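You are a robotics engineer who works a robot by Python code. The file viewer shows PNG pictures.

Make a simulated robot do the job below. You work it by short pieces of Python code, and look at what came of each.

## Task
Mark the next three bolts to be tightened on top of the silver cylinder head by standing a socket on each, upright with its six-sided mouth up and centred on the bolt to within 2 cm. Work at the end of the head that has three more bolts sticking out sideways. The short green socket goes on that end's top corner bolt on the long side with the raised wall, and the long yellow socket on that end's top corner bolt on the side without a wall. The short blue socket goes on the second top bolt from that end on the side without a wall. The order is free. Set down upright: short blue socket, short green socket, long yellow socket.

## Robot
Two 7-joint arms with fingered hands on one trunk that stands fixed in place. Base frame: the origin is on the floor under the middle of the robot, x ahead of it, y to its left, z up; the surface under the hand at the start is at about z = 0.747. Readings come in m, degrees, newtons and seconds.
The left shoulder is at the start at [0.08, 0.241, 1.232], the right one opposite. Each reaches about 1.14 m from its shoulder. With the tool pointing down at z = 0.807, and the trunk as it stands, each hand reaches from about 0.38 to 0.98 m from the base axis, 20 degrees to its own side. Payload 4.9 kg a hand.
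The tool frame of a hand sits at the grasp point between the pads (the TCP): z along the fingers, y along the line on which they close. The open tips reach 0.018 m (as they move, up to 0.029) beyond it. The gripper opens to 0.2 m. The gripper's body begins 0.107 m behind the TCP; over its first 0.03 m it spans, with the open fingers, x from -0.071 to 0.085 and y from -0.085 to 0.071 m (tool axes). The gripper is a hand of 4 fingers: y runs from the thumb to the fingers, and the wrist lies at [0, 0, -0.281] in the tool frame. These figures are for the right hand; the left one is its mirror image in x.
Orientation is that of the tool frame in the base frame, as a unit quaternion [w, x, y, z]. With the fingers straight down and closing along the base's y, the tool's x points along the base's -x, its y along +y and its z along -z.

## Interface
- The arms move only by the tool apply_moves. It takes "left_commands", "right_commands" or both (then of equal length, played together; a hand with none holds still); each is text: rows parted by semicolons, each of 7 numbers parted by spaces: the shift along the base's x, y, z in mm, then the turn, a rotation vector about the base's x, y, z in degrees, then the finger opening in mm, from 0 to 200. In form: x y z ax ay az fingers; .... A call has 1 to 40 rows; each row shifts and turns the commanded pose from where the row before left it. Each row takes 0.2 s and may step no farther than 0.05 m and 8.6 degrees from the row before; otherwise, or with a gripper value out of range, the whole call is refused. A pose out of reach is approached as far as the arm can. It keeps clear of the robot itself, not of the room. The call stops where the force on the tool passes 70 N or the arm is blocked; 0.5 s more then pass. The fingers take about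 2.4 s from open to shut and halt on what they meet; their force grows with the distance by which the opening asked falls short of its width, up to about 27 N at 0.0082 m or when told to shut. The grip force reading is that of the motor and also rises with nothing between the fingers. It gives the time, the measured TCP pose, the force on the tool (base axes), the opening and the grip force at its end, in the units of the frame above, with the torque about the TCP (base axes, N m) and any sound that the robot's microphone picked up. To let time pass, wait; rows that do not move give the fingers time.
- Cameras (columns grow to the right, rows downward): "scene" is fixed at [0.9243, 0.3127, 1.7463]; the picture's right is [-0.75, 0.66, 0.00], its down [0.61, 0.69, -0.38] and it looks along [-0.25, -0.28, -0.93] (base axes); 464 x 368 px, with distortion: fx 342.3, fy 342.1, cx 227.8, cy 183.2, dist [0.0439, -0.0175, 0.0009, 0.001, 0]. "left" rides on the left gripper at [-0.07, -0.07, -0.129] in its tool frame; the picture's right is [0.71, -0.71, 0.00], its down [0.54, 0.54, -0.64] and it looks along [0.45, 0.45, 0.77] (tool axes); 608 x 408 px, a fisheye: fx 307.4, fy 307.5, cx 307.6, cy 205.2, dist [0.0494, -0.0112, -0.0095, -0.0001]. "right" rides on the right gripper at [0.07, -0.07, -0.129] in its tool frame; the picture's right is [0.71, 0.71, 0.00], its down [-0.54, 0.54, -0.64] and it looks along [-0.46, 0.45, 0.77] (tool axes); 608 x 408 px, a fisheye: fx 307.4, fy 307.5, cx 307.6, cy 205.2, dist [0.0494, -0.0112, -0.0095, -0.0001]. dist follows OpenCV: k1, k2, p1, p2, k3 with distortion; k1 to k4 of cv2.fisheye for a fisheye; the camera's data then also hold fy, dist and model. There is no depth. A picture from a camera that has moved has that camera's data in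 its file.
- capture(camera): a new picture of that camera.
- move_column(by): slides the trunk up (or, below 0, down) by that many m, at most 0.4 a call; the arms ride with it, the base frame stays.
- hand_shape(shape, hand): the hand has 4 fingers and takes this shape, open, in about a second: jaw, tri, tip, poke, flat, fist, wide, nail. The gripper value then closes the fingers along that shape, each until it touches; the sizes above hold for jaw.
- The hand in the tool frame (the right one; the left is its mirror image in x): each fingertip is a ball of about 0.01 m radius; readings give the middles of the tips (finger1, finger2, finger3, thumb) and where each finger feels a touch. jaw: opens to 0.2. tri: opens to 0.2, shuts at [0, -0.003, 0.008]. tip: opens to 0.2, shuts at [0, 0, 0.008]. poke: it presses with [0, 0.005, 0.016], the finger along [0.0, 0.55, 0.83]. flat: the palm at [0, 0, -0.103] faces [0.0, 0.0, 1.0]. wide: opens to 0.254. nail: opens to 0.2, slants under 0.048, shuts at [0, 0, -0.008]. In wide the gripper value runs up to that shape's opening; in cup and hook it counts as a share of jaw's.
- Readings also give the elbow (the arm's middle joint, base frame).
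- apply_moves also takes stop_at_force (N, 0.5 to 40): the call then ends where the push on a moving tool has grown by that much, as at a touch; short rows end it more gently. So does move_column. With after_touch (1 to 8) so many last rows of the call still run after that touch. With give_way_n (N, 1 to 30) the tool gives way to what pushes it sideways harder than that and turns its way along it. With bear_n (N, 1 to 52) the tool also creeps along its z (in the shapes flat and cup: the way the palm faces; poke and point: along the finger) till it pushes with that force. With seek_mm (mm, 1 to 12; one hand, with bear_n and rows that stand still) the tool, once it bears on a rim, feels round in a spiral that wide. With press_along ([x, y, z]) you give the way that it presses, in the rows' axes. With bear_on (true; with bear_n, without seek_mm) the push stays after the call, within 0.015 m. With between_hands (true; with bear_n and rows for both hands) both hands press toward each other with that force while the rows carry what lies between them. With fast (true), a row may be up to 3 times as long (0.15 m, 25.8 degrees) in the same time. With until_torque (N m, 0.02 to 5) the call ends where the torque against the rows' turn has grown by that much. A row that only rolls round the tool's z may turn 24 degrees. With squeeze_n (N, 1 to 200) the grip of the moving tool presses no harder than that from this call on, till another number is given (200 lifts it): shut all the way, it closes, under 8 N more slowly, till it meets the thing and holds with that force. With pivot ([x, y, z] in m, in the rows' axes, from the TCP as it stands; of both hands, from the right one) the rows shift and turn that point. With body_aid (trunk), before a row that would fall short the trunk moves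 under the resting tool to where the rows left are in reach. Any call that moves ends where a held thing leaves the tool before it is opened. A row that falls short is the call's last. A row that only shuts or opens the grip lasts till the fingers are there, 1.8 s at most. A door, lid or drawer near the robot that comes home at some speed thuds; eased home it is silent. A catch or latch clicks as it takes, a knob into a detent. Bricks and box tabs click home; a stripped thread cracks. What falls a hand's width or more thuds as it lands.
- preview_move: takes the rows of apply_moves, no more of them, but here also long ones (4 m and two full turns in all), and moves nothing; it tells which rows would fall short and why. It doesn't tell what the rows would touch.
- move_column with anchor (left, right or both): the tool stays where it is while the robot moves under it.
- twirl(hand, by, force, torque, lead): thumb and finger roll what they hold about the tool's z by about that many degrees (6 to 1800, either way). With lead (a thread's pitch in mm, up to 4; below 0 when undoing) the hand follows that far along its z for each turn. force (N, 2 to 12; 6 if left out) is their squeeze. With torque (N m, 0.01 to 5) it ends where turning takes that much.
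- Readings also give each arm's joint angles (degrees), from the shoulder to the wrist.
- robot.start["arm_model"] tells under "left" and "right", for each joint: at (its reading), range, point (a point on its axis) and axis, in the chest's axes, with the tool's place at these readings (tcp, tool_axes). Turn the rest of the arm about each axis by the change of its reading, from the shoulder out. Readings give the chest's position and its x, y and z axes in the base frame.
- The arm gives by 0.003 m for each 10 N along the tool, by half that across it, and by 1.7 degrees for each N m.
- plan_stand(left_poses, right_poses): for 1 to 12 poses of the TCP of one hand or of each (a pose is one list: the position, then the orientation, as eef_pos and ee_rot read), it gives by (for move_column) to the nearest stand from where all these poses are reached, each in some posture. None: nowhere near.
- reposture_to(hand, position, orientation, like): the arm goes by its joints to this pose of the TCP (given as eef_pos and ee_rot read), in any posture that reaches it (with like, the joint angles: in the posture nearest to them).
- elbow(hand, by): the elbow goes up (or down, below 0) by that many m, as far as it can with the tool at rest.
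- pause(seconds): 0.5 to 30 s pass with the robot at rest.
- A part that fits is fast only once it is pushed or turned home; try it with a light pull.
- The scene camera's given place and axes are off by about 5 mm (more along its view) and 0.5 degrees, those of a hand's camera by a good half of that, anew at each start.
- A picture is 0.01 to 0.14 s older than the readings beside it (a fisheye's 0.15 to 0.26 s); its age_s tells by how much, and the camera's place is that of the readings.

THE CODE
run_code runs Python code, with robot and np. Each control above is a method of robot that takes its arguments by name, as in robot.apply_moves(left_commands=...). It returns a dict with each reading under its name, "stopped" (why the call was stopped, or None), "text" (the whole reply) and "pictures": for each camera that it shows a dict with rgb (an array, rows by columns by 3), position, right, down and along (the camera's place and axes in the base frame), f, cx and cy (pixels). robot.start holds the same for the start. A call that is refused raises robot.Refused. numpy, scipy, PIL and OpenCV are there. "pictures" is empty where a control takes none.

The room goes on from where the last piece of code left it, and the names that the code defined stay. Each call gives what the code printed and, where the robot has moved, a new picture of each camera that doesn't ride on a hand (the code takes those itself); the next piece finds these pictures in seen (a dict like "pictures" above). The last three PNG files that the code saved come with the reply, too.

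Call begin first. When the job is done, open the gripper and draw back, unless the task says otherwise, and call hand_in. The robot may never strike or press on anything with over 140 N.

Request:
begin()

```text
The code runs in /workdir/runs/start0.
clock: 0.0
left_eef_pos: [0.689, 0.4327, 1.1572]
left_ee_rot: [-0.001, 0.0, 1.0, 0.0]
left_ft_force: [0.3, -0.8, -0.6]
left_moment: [0.03, -0.02, 0.01]
left_finger_gap: 0.2002
left_grip_force: 0.0
left_shape: jaw
left_fingertips: [[-0.1098, -0.0002, 0.0074], [0.0005, 0.1095, 0.0076], [0.1102, -0.0004, 0.0087], [0.0001, -0.1098, 0.0082]]
left_joint angles: [61.5, 100.7, -74.3, 90.4, -79.0, 105.2, -58.2]
left_elbow: [0.3221, 0.6044, 1.3253]
right_eef_pos: [0.7796, -0.1375, 1.1067]
right_ee_rot: [-0.001, -0.001, 1.0, -0.001]
right_ft_force: [0.9, -0.7, 0.0]
right_moment: [0.02, -0.01, 0.02]
right_finger_gap: 0.2
right_grip_force: 0.0
right_shape: jaw
right_fingertips: [[0.1094, 0.0001, 0.0077], [0.0003, 0.1088, 0.0072], [-0.1095, 0.0, 0.0078], [-0.0001, -0.11, 0.0082]]
right_joint angles: [25.4, 86.0, -62.9, 78.7, 79.7, -115.5, -40.1]
right_elbow: [0.4992, -0.4028, 1.2206]
trunk travel left (down, up): [-0.25, 0.59]
chest position: [0.0071, 0.0021, 1.2322]
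chest axes: [[1.0, 0.0, -0.0053], [0.0, 1.0, -0.0012], [0.0053, 0.0012, 1.0]]
at 0 s; pictures: scene
```

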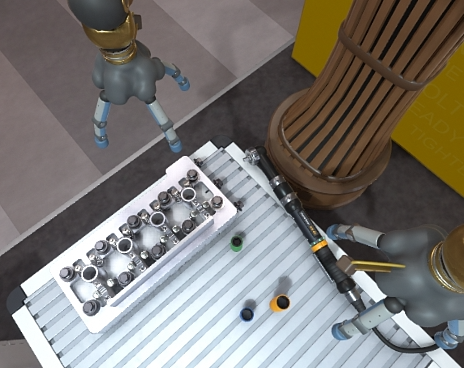

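```python
import cv2, json
from PIL import Image
def save(p,name,s=2,crop=None):
    im=p['rgb']
    if crop: im=im[crop[1]:crop[3],crop[0]:crop[2]]
    im=cv2.resize(im,None,fx=s,fy=s,interpolation=cv2.INTER_CUBIC)
    Image.fromarray(im).save(name)
print(robot.start.keys())
P={}
for c in ['scene','left','right']:
    r=robot.capture(camera=c)
    P[c]=r['pictures'][c]
    print({k:v for k,v in P[c].items() if k!='rgb'})
save(P['scene'],'s.png',3)
save(P['left'],'l.png',2)
save(P['right'],'r.png',2)
print(robot.start['arm_model'])
```

```text
dict_keys(['stopped', 'text', 'clock', 'left_eef_pos', 'left_ee_rot', 'left_ft_force', 'left_moment', 'left_finger_gap', 'left_grip_force', 'left_shape', 'left_fingertips', 'left_joint angles', 'left_elbow', 'right_eef_pos', 'right_ee_rot', 'right_ft_force', 'right_moment', 'right_finger_gap', 'right_grip_force', 'right_shape', 'right_fingertips', 'right_joint angles', 'right_elbow', 'trunk travel left (down, up)', 'chest position', 'chest axes', 'pictures', 'arm_model'])
{'position': array([0.9243, 0.3127, 1.7463]), 'right': array([-0.749 ,  0.6626,  0.    ]), 'down': array([ 0.6139,  0.6939, -0.3763]), 'along': array([-0.2493, -0.2818, -0.9265]), 'f': 342.3, 'cx': 227.8, 'cy': 183.2, 'fy': 342.1, 'dist': array([ 0.0439, -0.0175,  0.0009,  0.001 ,  0.    ]), 'model': 'radial', 'age_s': 0.092}
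{'position': array([0.7587, 0.3622, 1.2872]), 'right': array([-7.067e-01, -7.075e-01,  7.000e-04]), 'down': array([-0.5421,  0.5421,  0.6422]), 'along': array([-0.4547,  0.4534, -0.7666]), 'f': 307.4, 'cx': 307.6, 'cy': 205.2, 'fy': 307.5, 'dist': array([ 0.0494, -0.0112, -0.0095, -0.0001]), 'model': 'fisheye', 'age_s': 0.192}
{'position': array([ 0.7119, -0.2076,  1.2361]), 'right': array([-7.074e-01,  7.068e-01, -6.000e-04]), 'down': array([0.542 , 0.543 , 0.6415]), 'along': array([ 0.4537,  0.4535, -0.7671]), 'f': 307.4, 'cx': 307.6, 'cy': 205.2, 'fy': 307.5, 'dist': array([ 0.0494, -0.0112, -0.0095, -0.0001]), 'model': 'fisheye', 'age_s': 0.215}
{'left': {'at': [61.49, 100.65, -74.3, 90.36, -79.0, 105.17, -58.18], 'range': [[-107.0, 107.0], [-66.0, 124.0], [-147.0, 147.0], [2.0, 147.0], [-164.0, 164.0], [-115.0, 115.0], [-172.0, 172.0]], 'point': [[0.0729, 0.2393, 0.1111], [0.0735, 0.2394, 0.0008], [0.1362, 0.3553, 0.0261], [0.3167, 0.6047, 0.0963], [0.4443, 0.573, 0.1396], [0.6739, 0.4301, 0.215], [0.6745, 0.4302, 0.145]], 'axis': [[-0.0053, -0.0012, 1.0], [0.8787, -0.4773, 0.0041], [-0.468, -0.8634, -0.1884], [0.3278, 0.0284, -0.9443], [-0.8176, 0.5092, -0.2686], [0.5271, 0.8498, 0.0065], [-0.0095, -0.0017, 1.0]], 'slides': [False, False, False, False, False, False, False], 'tcp': [0.6765, 0.4306, -0.0657], 'tool_axes': [[-1.0, -0.0001, -0.0095], [-0.0001, 1.0, 0.0017], [0.0095, 0.0017, -1.0]]}, 'right': {'at': [25.42, 85.97, -62.88, 78.66, 79.66, -115.46, -40.15], 'range': [[-107.0, 107.0], [-66.0, 124.0], [-147.0, 147.0], [2.0, 147.0], [-164.0, 164.0], [-115.0, 115.0], [-172.0, 172.0]], 'point': [[0.0729, -0.2426, 0.1106], [0.0735, -0.2424, 0.0003], [0.1944, -0.2999, -0.0086], [0.4934, -0.4012, -0.0103], [0.603, -0.3339, 0.0409], [0.7652, -0.1402, 0.1633], [0.7659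, -0.1401, 0.0933]], 'axis': [[0.0053, 0.0012, -1.0], [-0.4293, -0.9032, -0.0034], [0.9013, -0.4281, -0.0659], [-0.1439, -0.4396, 0.8866], [0.5778, 0.69, 0.4359], [0.7646, -0.6445, 0.0069], [0.0096, 0.0007, -1.0]], 'slides': [False, False, False, False, False, False, False], 'tcp': [0.7679, -0.14, -0.1174], 'tool_axes': [[-1.0, -0.0003, -0.0096], [-0.0003, 1.0, 0.0007], [0.0096, 0.0007, -1.0]]}}
at 0 s; pictures: s.png, l.png, r.png
```

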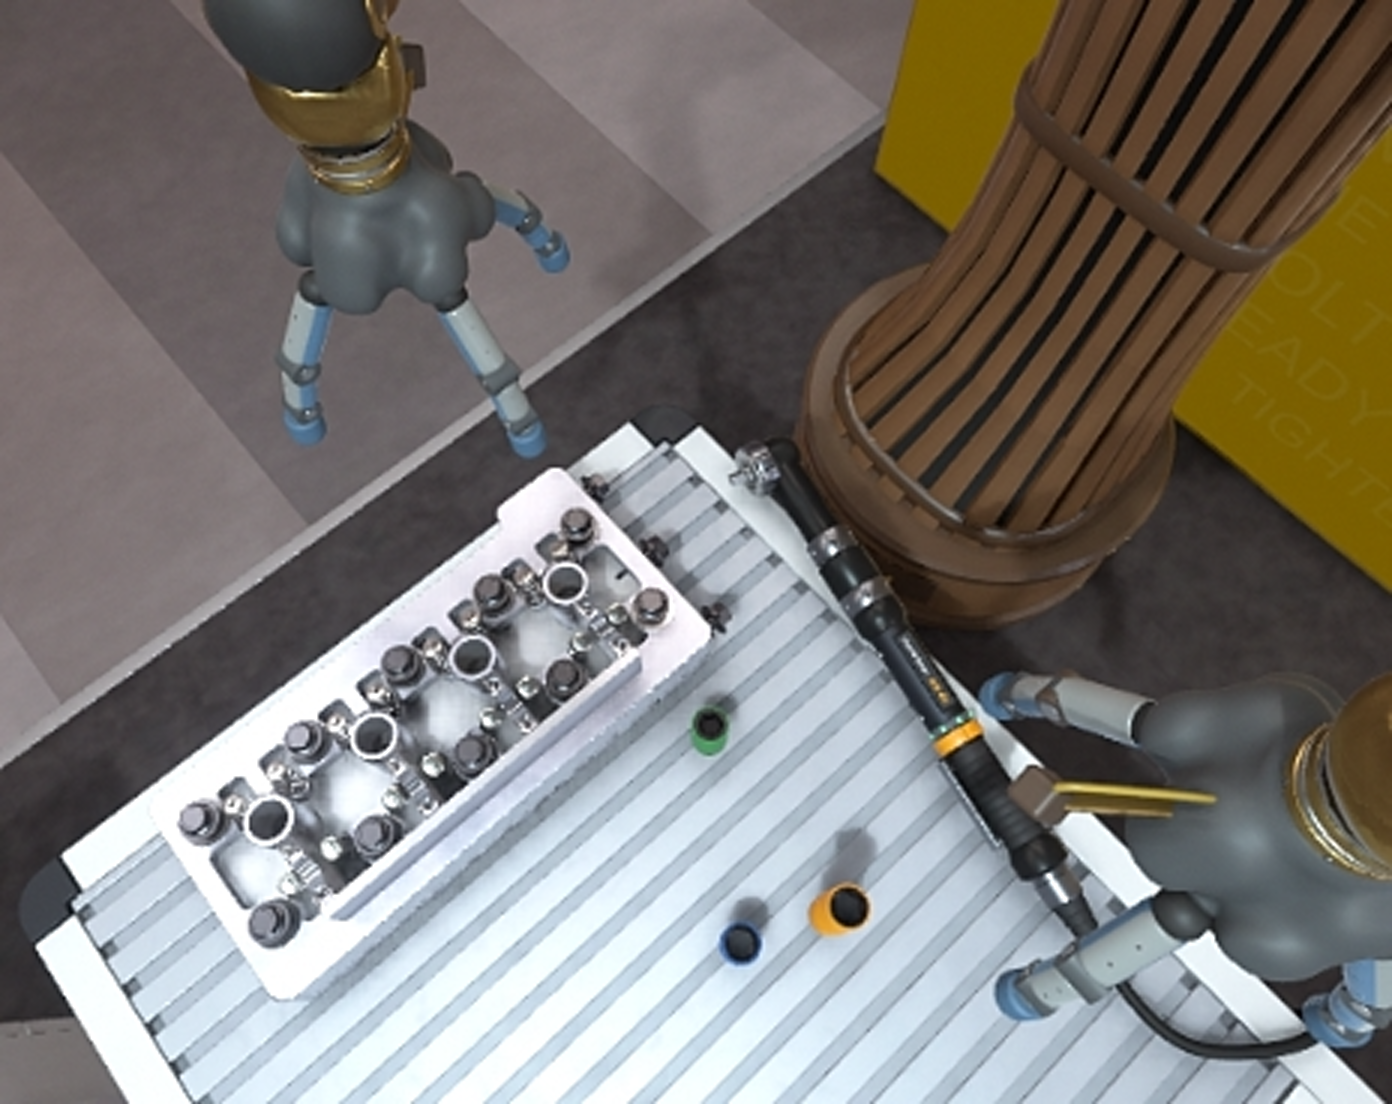

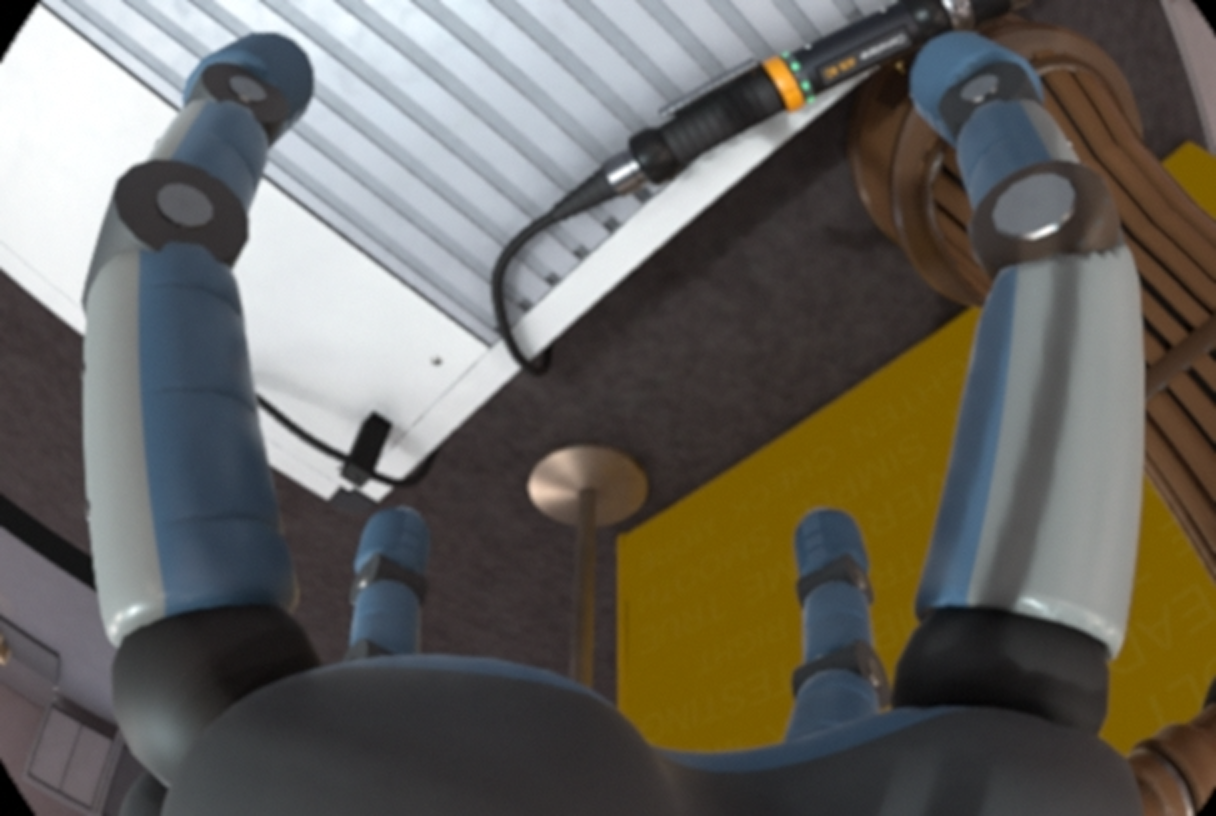

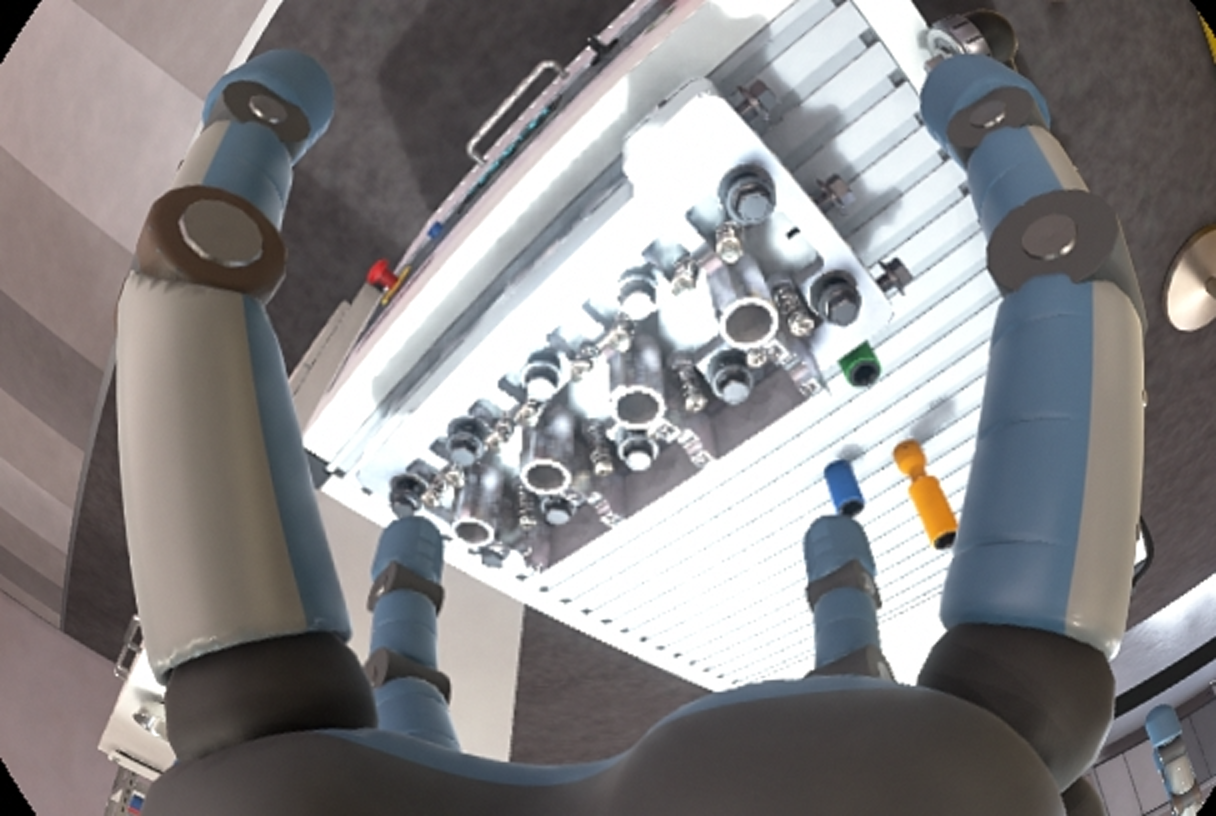

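```python
def K(p): return np.array([[p['f'],0,p['cx']],[0,p.get('fy',p['f']),p['cy']],[0,0,1.]])
def Rm(p): return np.array([p['right'],p['down'],p['along']]).T
def ray(p,u,v):
    pt=np.array([[[u,v]]],float)
    if p['model']=='fisheye': n=cv2.fisheye.undistortPoints(pt,K(p),np.array(p['dist'],float))[0,0]
    else: n=cv2.undistortPoints(pt,K(p),np.array(p['dist'],float))[0,0]
    d=Rm(p)@np.array([n[0],n[1],1.]); return np.array(p['position']),d/np.linalg.norm(d)
def proj(p,X):
    X=np.atleast_2d(np.array(X,float)); c=(X-p['position'])@Rm(p)
    if p['model']=='fisheye':
        r=np.hypot(c[:,0],c[:,1]); th=np.arctan2(r,c[:,2]); k=p['dist']
        td=th*(1+k[0]*th**2+k[1]*th**4+k[2]*th**6+k[3]*th**8)
        return np.stack([p['f']*td*c[:,0]/r+p['cx'],p['fy']*td*c[:,1]/r+p['cy']],1)
    return cv2.projectPoints(c,np.zeros(3),np.zeros(3),K(p),np.array(p['dist'],float))[0][:,0]
def onz(p,u,v,z):
    o,d=ray(p,u,v); return o+d*(z-o[2])/d[2]
def tri(obs):
    A=np.zeros((3,3));b=np.zeros(3);rs=[]
    for p,u,v in obs:
        o,d=ray(p,u,v);M=np.eye(3)-np.outer(d,d);A+=M;b+=M@o;rs.append((o,M))
    X=np.linalg.solve(A,b)
    return X,[round(float(np.linalg.norm(M@(X-o)))*1000,1) for o,M in rs]
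np.set_printoptions(precision=4,suppress=True)
def px(x,y,s,c=(0,0)): return ((x+.5)/s-.5+c[0],(y+.5)/s-.5+c[1])
S,R=P['scene'],P['right']
for n,a,b in [('cornerNoWall',(577,522),(752,203)),('cornerWall',(652,603),(842,305)),('second',(490,592),(637,298)),('tube1',(566,581),(749,322)),('tube2',(473,656),(638,407)),('green',(710,724),(864,373)),('blue',(741,943),(851,508)),('yellow',(848,906),(946,541)),('2ndwall',(565,678),(735,385))]:
    print(n,*tri([(S,*px(*a,3)),(R,*px(*b,2))]))
save(S,'s.png',8,(140,140,310,335))
save(R,'r.png',6,(290,30,500,290))
```

```text
cornerNoWall [ 0.7455 -0.0462  0.8612] [3.1, 3.1]
cornerWall [0.7446 0.0614 0.8594] [2.6, 2.6]
second [ 0.8487 -0.0459  0.8596] [3.0, 3.0]
tube1 [0.7955 0.0043 0.8933] [3.1, 3.1]
tube2 [0.8979 0.0047 0.8937] [2.7, 2.7]
green [0.7716 0.1717 0.8102] [2.9, 2.9]
blue [0.8766 0.3274 0.81  ] [2.5, 2.5]
yellow [0.7997 0.362  0.8861] [3.0, 3.0]
2ndwall [0.848  0.0631 0.8595] [2.4, 2.4]
at 0 s; pictures: s.png, r.png
```

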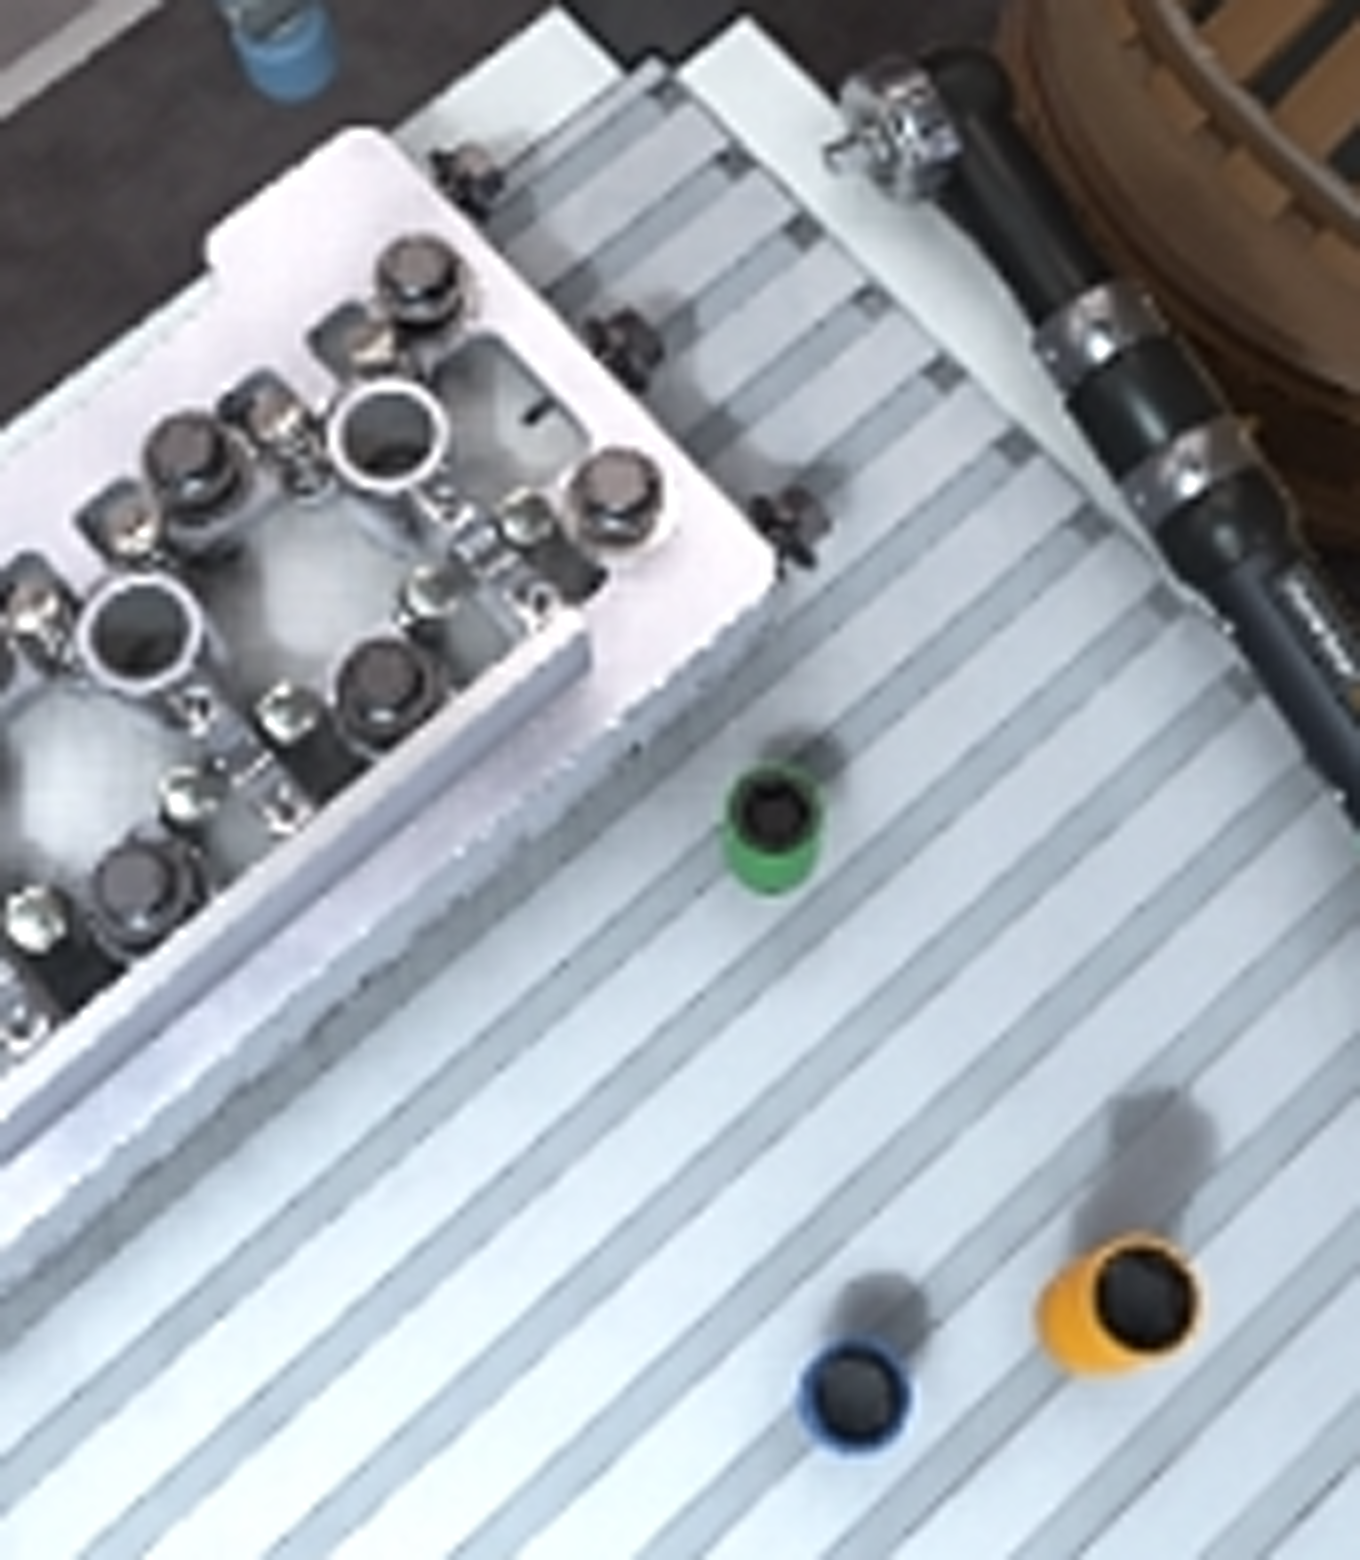

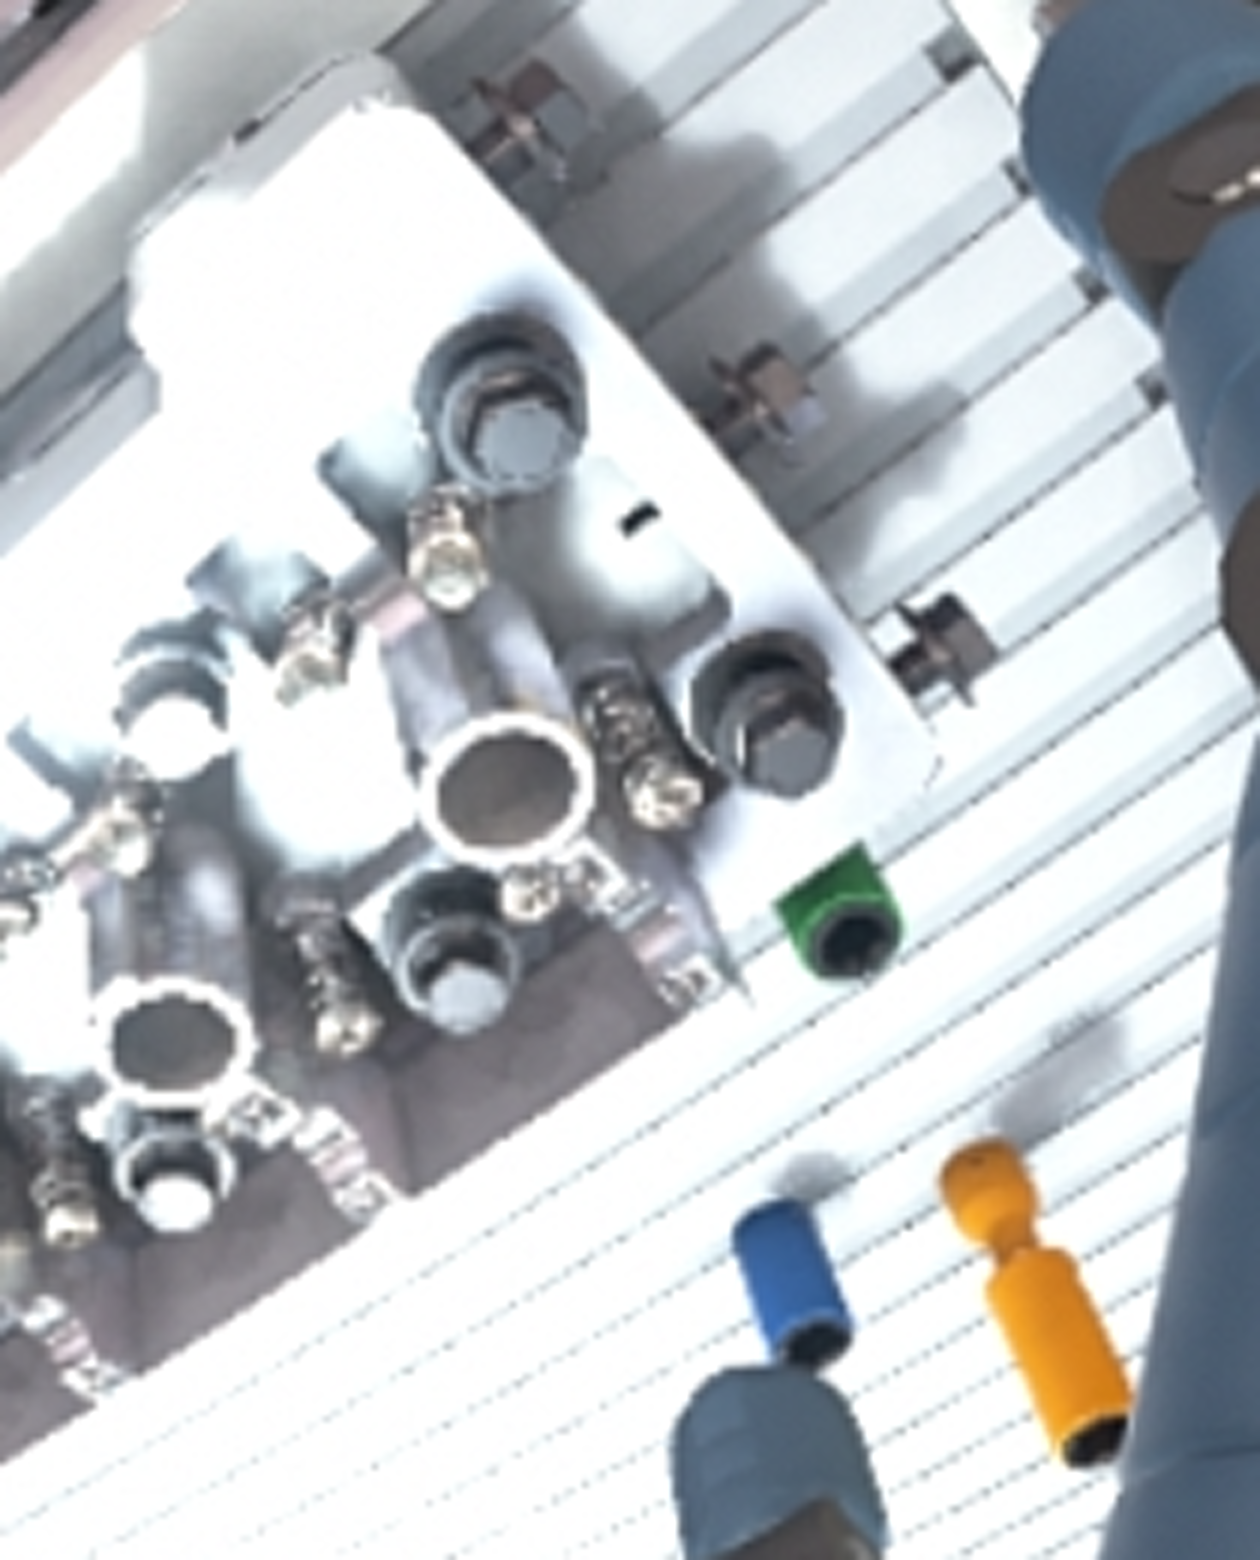

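```python
from scipy.spatial.transform import Rotation as Rot
last=robot.start
def q2R(q): return Rot.from_quat([q[1],q[2],q[3],q[0]])
def R2q(R):
    q=R.as_quat(); return [q[3],q[0],q[1],q[2]]
DOWN=q2R([0,0,1,0])
def yawR(a): return Rot.from_euler('z',a,degrees=True)*DOWN
gap={'left':200,'right':200}
def rows_to(h,pos=None,Rt=None,g=None,step=0.03,astep=6,n=None):
    p0=np.array(last[h+'_eef_pos']);R0=q2R(last[h+'_ee_rot'])
    d=np.zeros(3) if pos is None else np.array(pos)-p0
    rv=np.zeros(3) if Rt is None else np.degrees((Rt*R0.inv()).as_rotvec())
    if g is not None: gap[h]=g
    if n is None: n=int(max(1,np.ceil(np.linalg.norm(d)/step),np.ceil(np.linalg.norm(rv)/astep)))
    return ';'.join([' '.join('%.3f'%v for v in [*(d*1000/n),*(rv/n),gap[h]])]*n)
def show(h):
    r=last
    print(h,'pos',np.array(r[h+'_eef_pos']),'rot',np.degrees((q2R(r[h+'_ee_rot'])*DOWN.inv()).as_rotvec()).round(2),'F',r[h+'_ft_force'],'M',r[h+'_moment'],'gap',r[h+'_finger_gap'],'grip',r[h+'_grip_force'],'stop',r['stopped'])
def mv(h,pos=None,Rt=None,g=None,step=0.03,astep=6,n=None,**kw):
    global last
    last=robot.apply_moves(**{h+'_commands':rows_to(h,pos,Rt,g,step,astep,n)},**kw)
    show(h); return last
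def raw(h,txt,**kw):
    global last
    last=robot.apply_moves(**{h+'_commands':txt},**kw); show(h); return last
V={}
def cap(c,name):
    global last
    last=robot.pause(seconds=0.5)
    p=robot.capture(camera=c)['pictures'][c]
    if c!='scene':
        p['tcp']=np.array(last[c+'_eef_pos']);p['Rt']=q2R(last[c+'_ee_rot'])
    p['cam']=c
    V[name]=p; return p
V['S0']=P['scene'];V['R0']=P['right'];V['S0']['cam']='scene';V['R0']['cam']='right'
print(robot.preview_move(right_commands=rows_to('right',[0.74,-0.06,1.0]))['text'])
mv('right',[0.74,-0.07,1.0],yawR(0))
print(last['text'])
save(cap('right','R1'),'r.png',2)
```

```text
every row is in reach
right fingertips at the last pose, as now bent (base frame): [[0.63, -0.061, 0.993], [0.739, 0.048, 0.993], [0.848, -0.061, 0.993], [0.739, -0.171, 0.993]]
right pos [ 0.7387 -0.072   1.0009] rot [ 0.11 -0.11  0.  ] F [-0.5, 1.2, 0.4] M [0.0, -0.03, 0.04] gap 0.2 grip 0.1 stop None
clock: 2.1
left_eef_pos: [0.6891, 0.433, 1.1572]
left_ee_rot: [-0.001, 0.0, 1.0, -0.001]
left_ft_force: [-0.1, -0.7, 0.6]
left_moment: [-0.03, 0.01, 0.01]
left_finger_gap: 0.2002
left_grip_force: 0.0
left_shape: jaw
left_fingertips: [[-0.1098, -0.0002, 0.0074], [0.0005, 0.1095, 0.0076], [0.1102, -0.0004, 0.0087], [0.0001, -0.1098, 0.0082]]
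left_joint angles: [61.5, 100.4, -74.5, 90.5, -79.2, 105.0, -58.2]
left_elbow: [0.3256, 0.6062, 1.3268]
right_eef_pos: [0.7387, -0.072, 1.0009]
right_ee_rot: [0.001, 0.0, 1.0, 0.001]
right_ft_force: [-0.5, 1.2, 0.4]
right_moment: [0.0, -0.03, 0.04]
right_finger_gap: 0.2
right_grip_force: 0.1
right_shape: jaw
right_fingertips: [[0.1094, 0.0001, 0.0077], [0.0003, 0.1088, 0.0072], [-0.1095, 0.0, 0.0078], [-0.0001, -0.11, 0.0082]]
right_joint angles: [27.2, 87.1, -80.6, 88.5, 86.5, -99.1, -29.2]
right_elbow: [0.4939, -0.4087, 1.2205]
right joints allow a turn about the tool's z of: [200.0, -140.0]
trunk travel left (down, up): [-0.25, 0.59]
chest position: [0.0067, 0.0019, 1.2364]
chest axes: [[1.0, 0.0, -0.0052], [0.0, 1.0, -0.0014], [0.0052, 0.0014, 1.0]]
at 3 s; pictures: scene, r.png
```

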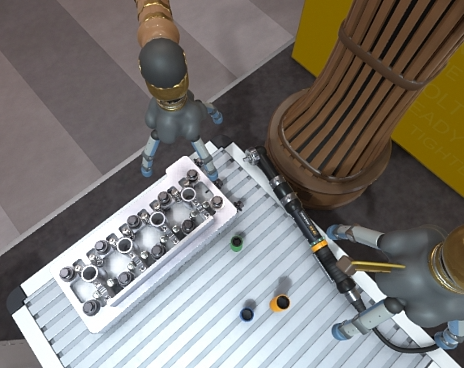

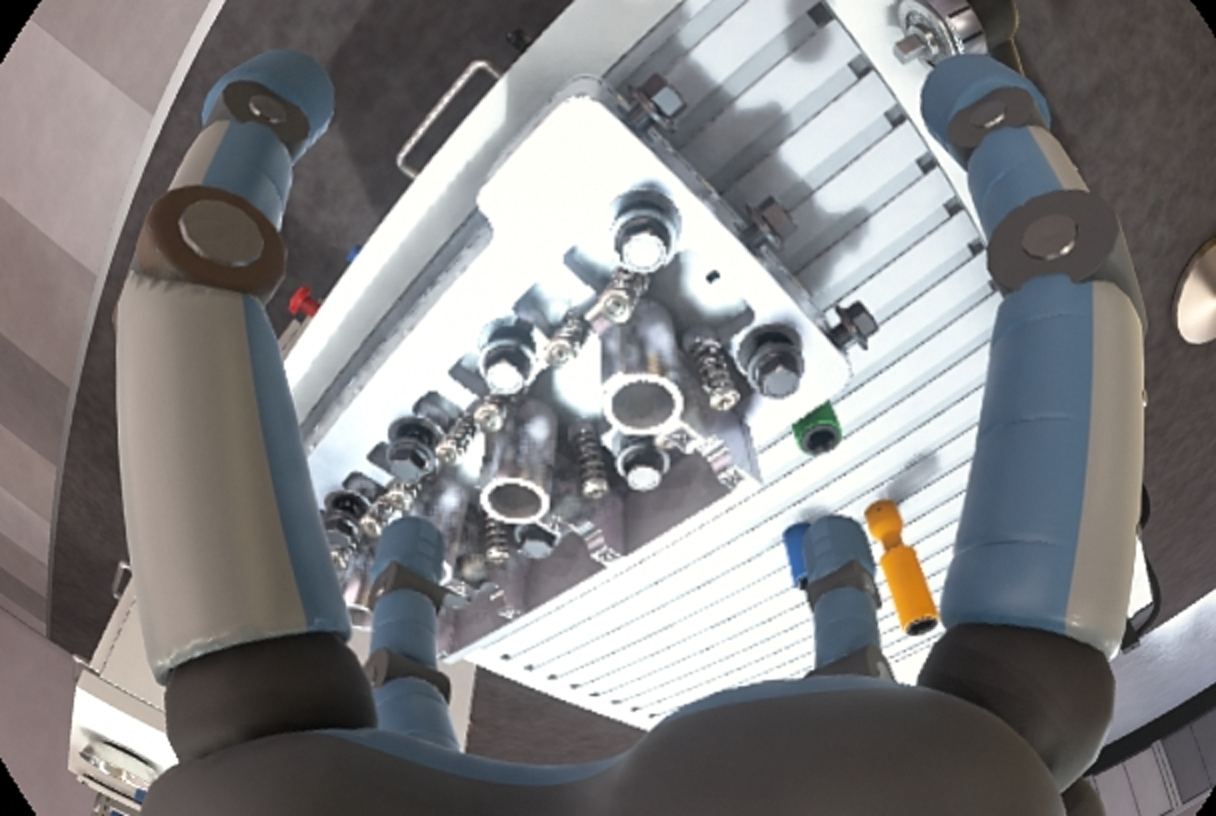

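```python
mv('right',[0.80,0.03,1.0],yawR(0))
save(cap('right','R2'),'r2.png',2)
mv('right',[0.79,0.06,0.99],yawR(60))
save(cap('right','R3'),'r3.png',2)
mv('right',[0.76,0.03,0.99],yawR(-60))
save(cap('right','R4'),'r4.png',2)
```

```text
right pos [0.7998 0.0322 1.0013] rot [-0.23  0.11  0.  ] F [-0.1, 0.0, 1.2] M [0.01, 0.02, -0.01] gap 0.2 grip 0.1 stop None
right pos [0.7897 0.0589 0.9905] rot [-0.12  0.36 60.  ] F [0.4, 0.6, 0.5] M [0.01, -0.01, 0.03] gap 0.2 grip 0.1 stop None
right pos [0.7601 0.0319 0.989 ] rot [ -0.12  -0.48 -60.  ] F [0.5, 0.6, -0.2] M [0.02, 0.0, -0.02] gap 0.2 grip 0.1 stop None
at 12 s; pictures: scene, r2.png, r3.png, r4.png
```

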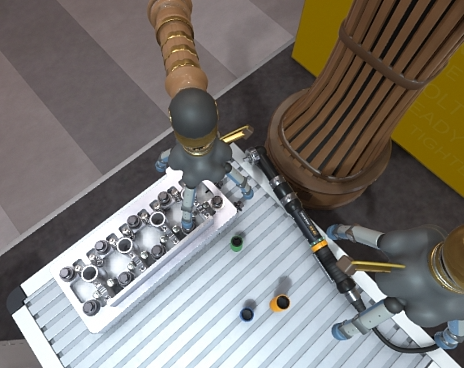

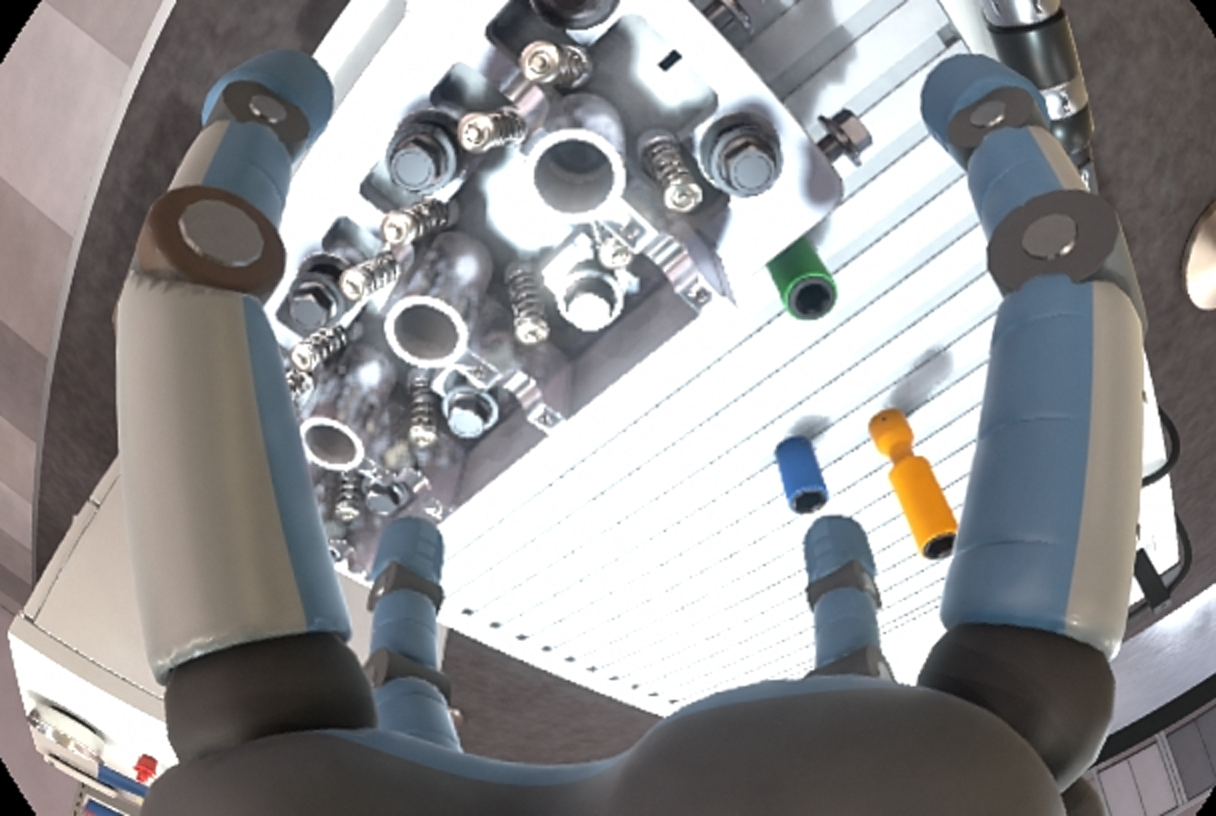

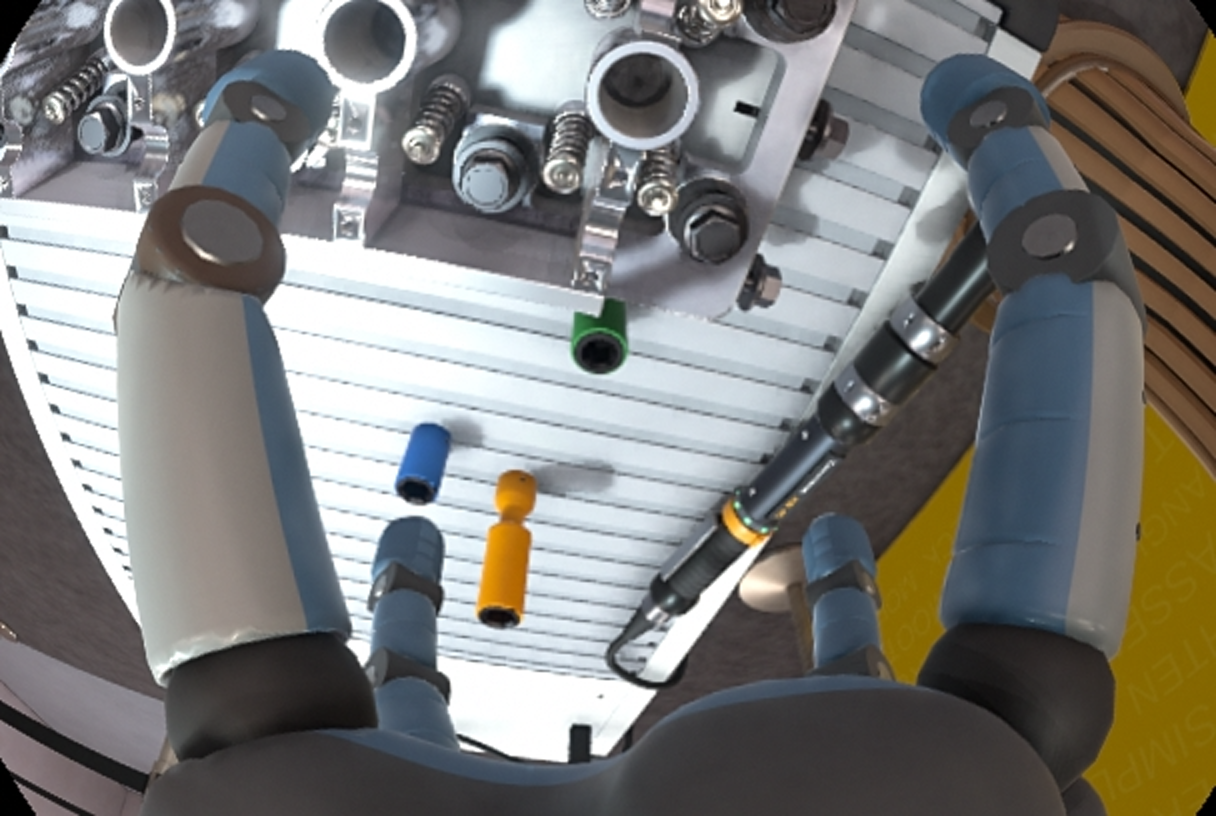

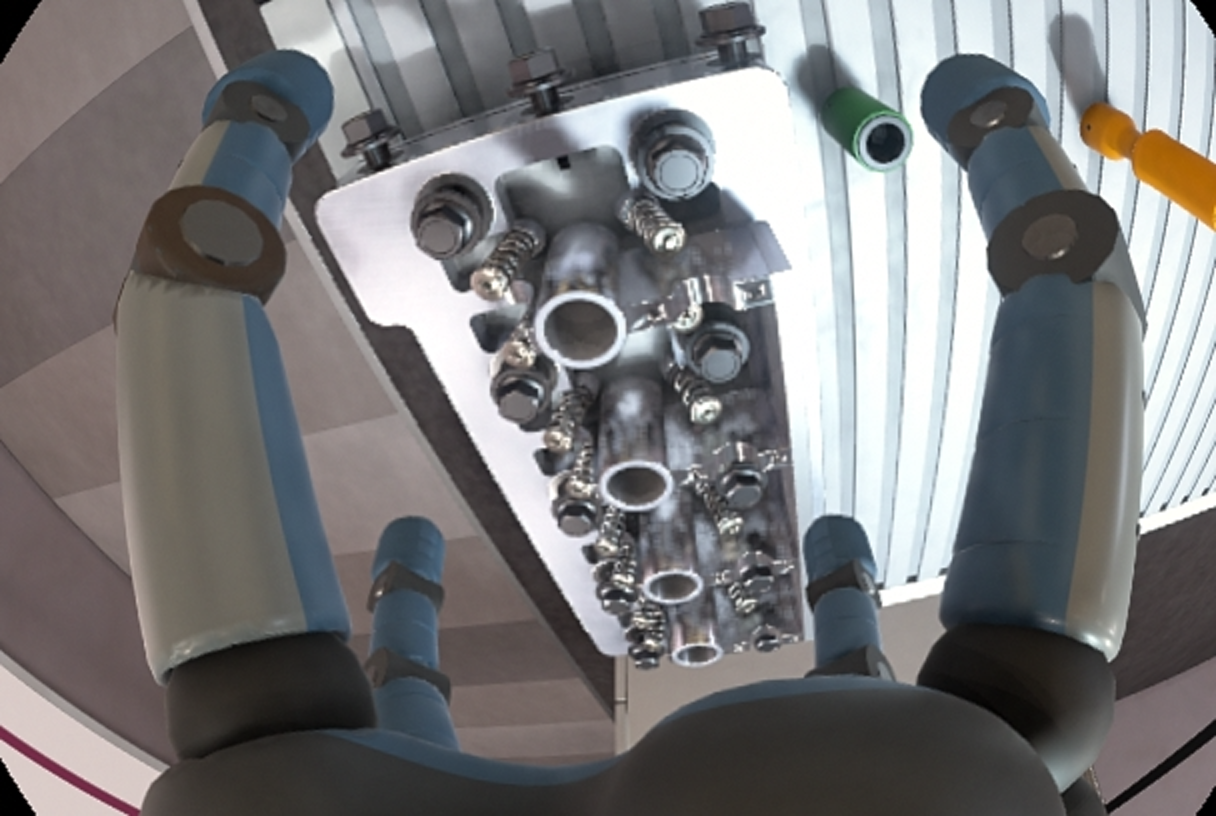

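```python
mv('right',[0.72,-0.33,1.08],yawR(0))
mv('left',[0.79,0.24,1.0],yawR(0))
print(last['text'])
save(cap('left','L1'),'l1.png',2)
mv('left',[0.73,-0.02,0.99],yawR(0))
save(cap('left','L2'),'l2.png',2)
mv('left',[0.76,-0.02,0.99],yawR(90))
print(last['text'])
save(cap('left','L3'),'l3.png',2)
```

```text
right pos [ 0.7205 -0.3327  1.0791] rot [ 0.46  0.34 -0.11] F [1.0, 0.1, 0.0] M [0.03, 0.01, -0.03] gap 0.2 grip 0.1 stop None
left pos [0.7901 0.2399 1.0016] rot [0.   0.11 0.  ] F [0.7, 0.4, -0.1] M [-0.02, 0.0, -0.01] gap 0.2002 grip 0.1 stop None
clock: 18.4
left_eef_pos: [0.7901, 0.2399, 1.0016]
left_ee_rot: [-0.001, 0.0, 1.0, 0.0]
left_ft_force: [0.7, 0.4, -0.1]
left_moment: [-0.02, 0.0, -0.01]
left_finger_gap: 0.2002
left_grip_force: 0.1
left_shape: jaw
left_fingertips: [[-0.1098, -0.0002, 0.0074], [0.0005, 0.1095, 0.0076], [0.1102, -0.0004, 0.0087], [0.0001, -0.1098, 0.0082]]
left_joint angles: [39.1, 94.5, -89.1, 81.7, -85.8, 91.4, -47.3]
left_elbow: [0.4502, 0.4899, 1.2723]
right_eef_pos: [0.7203, -0.3333, 1.0786]
right_ee_rot: [-0.003, 0.001, 1.0, 0.0]
right_ft_force: [-0.1, 1.0, 0.7]
right_moment: [0.04, 0.02, 0.01]
right_finger_gap: 0.2
right_grip_force: 0.0
right_shape: jaw
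right_fingertips: [[0.1094, 0.0001, 0.0077], [0.0003, 0.1088, 0.0072], [-0.1095, 0.0, 0.0078], [-0.0001, -0.11, 0.0082]]
right_joint angles: [52.5, 95.8, -79.7, 92.7, 96.3, -99.9, -48.7]
right_elbow: [0.3831, -0.565, 1.2864]
left joints allow a turn about the tool's z of: [120.0, -220.0]
trunk travel left (down, up): [-0.254, 0.586]
chest position: [0.0073, -0.002, 1.2351]
chest axes: [[1.0, -0.0001, -0.0055], [0.0001, 1.0, 0.0004], [0.0055, -0.0004, 1.0]]
left pos [ 0.7275 -0.0209  0.988 ] rot [0.23 0.11 0.  ] F [-0.4, -1.4, -0.4] M [0.04, -0.03, 0.01] gap 0.2002 grip 0.1 stop None
left pos [ 0.7611 -0.0202  0.9897] rot [ 0.38  0.25 89.84] F [-0.6, -0.1, 0.1] M [-0.04, -0.03, -0.01] gap 0.2002 grip 0.2 stop None
clock: 25.7
left_eef_pos: [0.7611, -0.0202, 0.9897]
left_ee_rot: [-0.002, -0.706, 0.708, 0.003]
left_ft_force: [-0.6, -0.1, 0.1]
left_moment: [-0.04, -0.03, -0.01]
left_finger_gap: 0.2002
left_grip_force: 0.2
left_shape: jaw
left_fingertips: [[-0.1098, -0.0002, 0.0074], [0.0005, 0.1095, 0.0076], [0.1102, -0.0004, 0.0087], [0.0001, -0.1098, 0.0082]]
left_joint angles: [15.8, 96.8, -93.3, 77.2, -82.7, 88.3, 60.9]
left_elbow: [0.5185, 0.3216, 1.2805]
right_eef_pos: [0.7214, -0.3337, 1.0783]
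right_ee_rot: [-0.003, 0.001, 1.0, 0.0]
right_ft_force: [-0.3, -0.5, 0.6]
right_moment: [0.03, 0.01, 0.03]
right_finger_gap: 0.2
right_grip_force: 0.0
right_shape: jaw
right_fingertips: [[0.1094, 0.0001, 0.0077], [0.0003, 0.1088, 0.0072], [-0.1095, 0.0, 0.0078], [-0.0001, -0.11, 0.0082]]
right_joint angles: [52.5, 96.1, -79.5, 92.6, 96.6, -100.2, -48.6]
right_elbow: [0.383, -0.5703, 1.287]
left joints allow a turn about the tool's z of: [230.0, -110.0]
trunk travel left (down, up): [-0.249, 0.591]
chest position: [0.006, -0.0015, 1.2317]
chest axes: [[1.0, 0.0, -0.0056], [0.0, 1.0, 0.0015], [0.0056, -0.0015, 1.0]]
at 26 s; pictures: scene, l1.png, l2.png, l3.png
```

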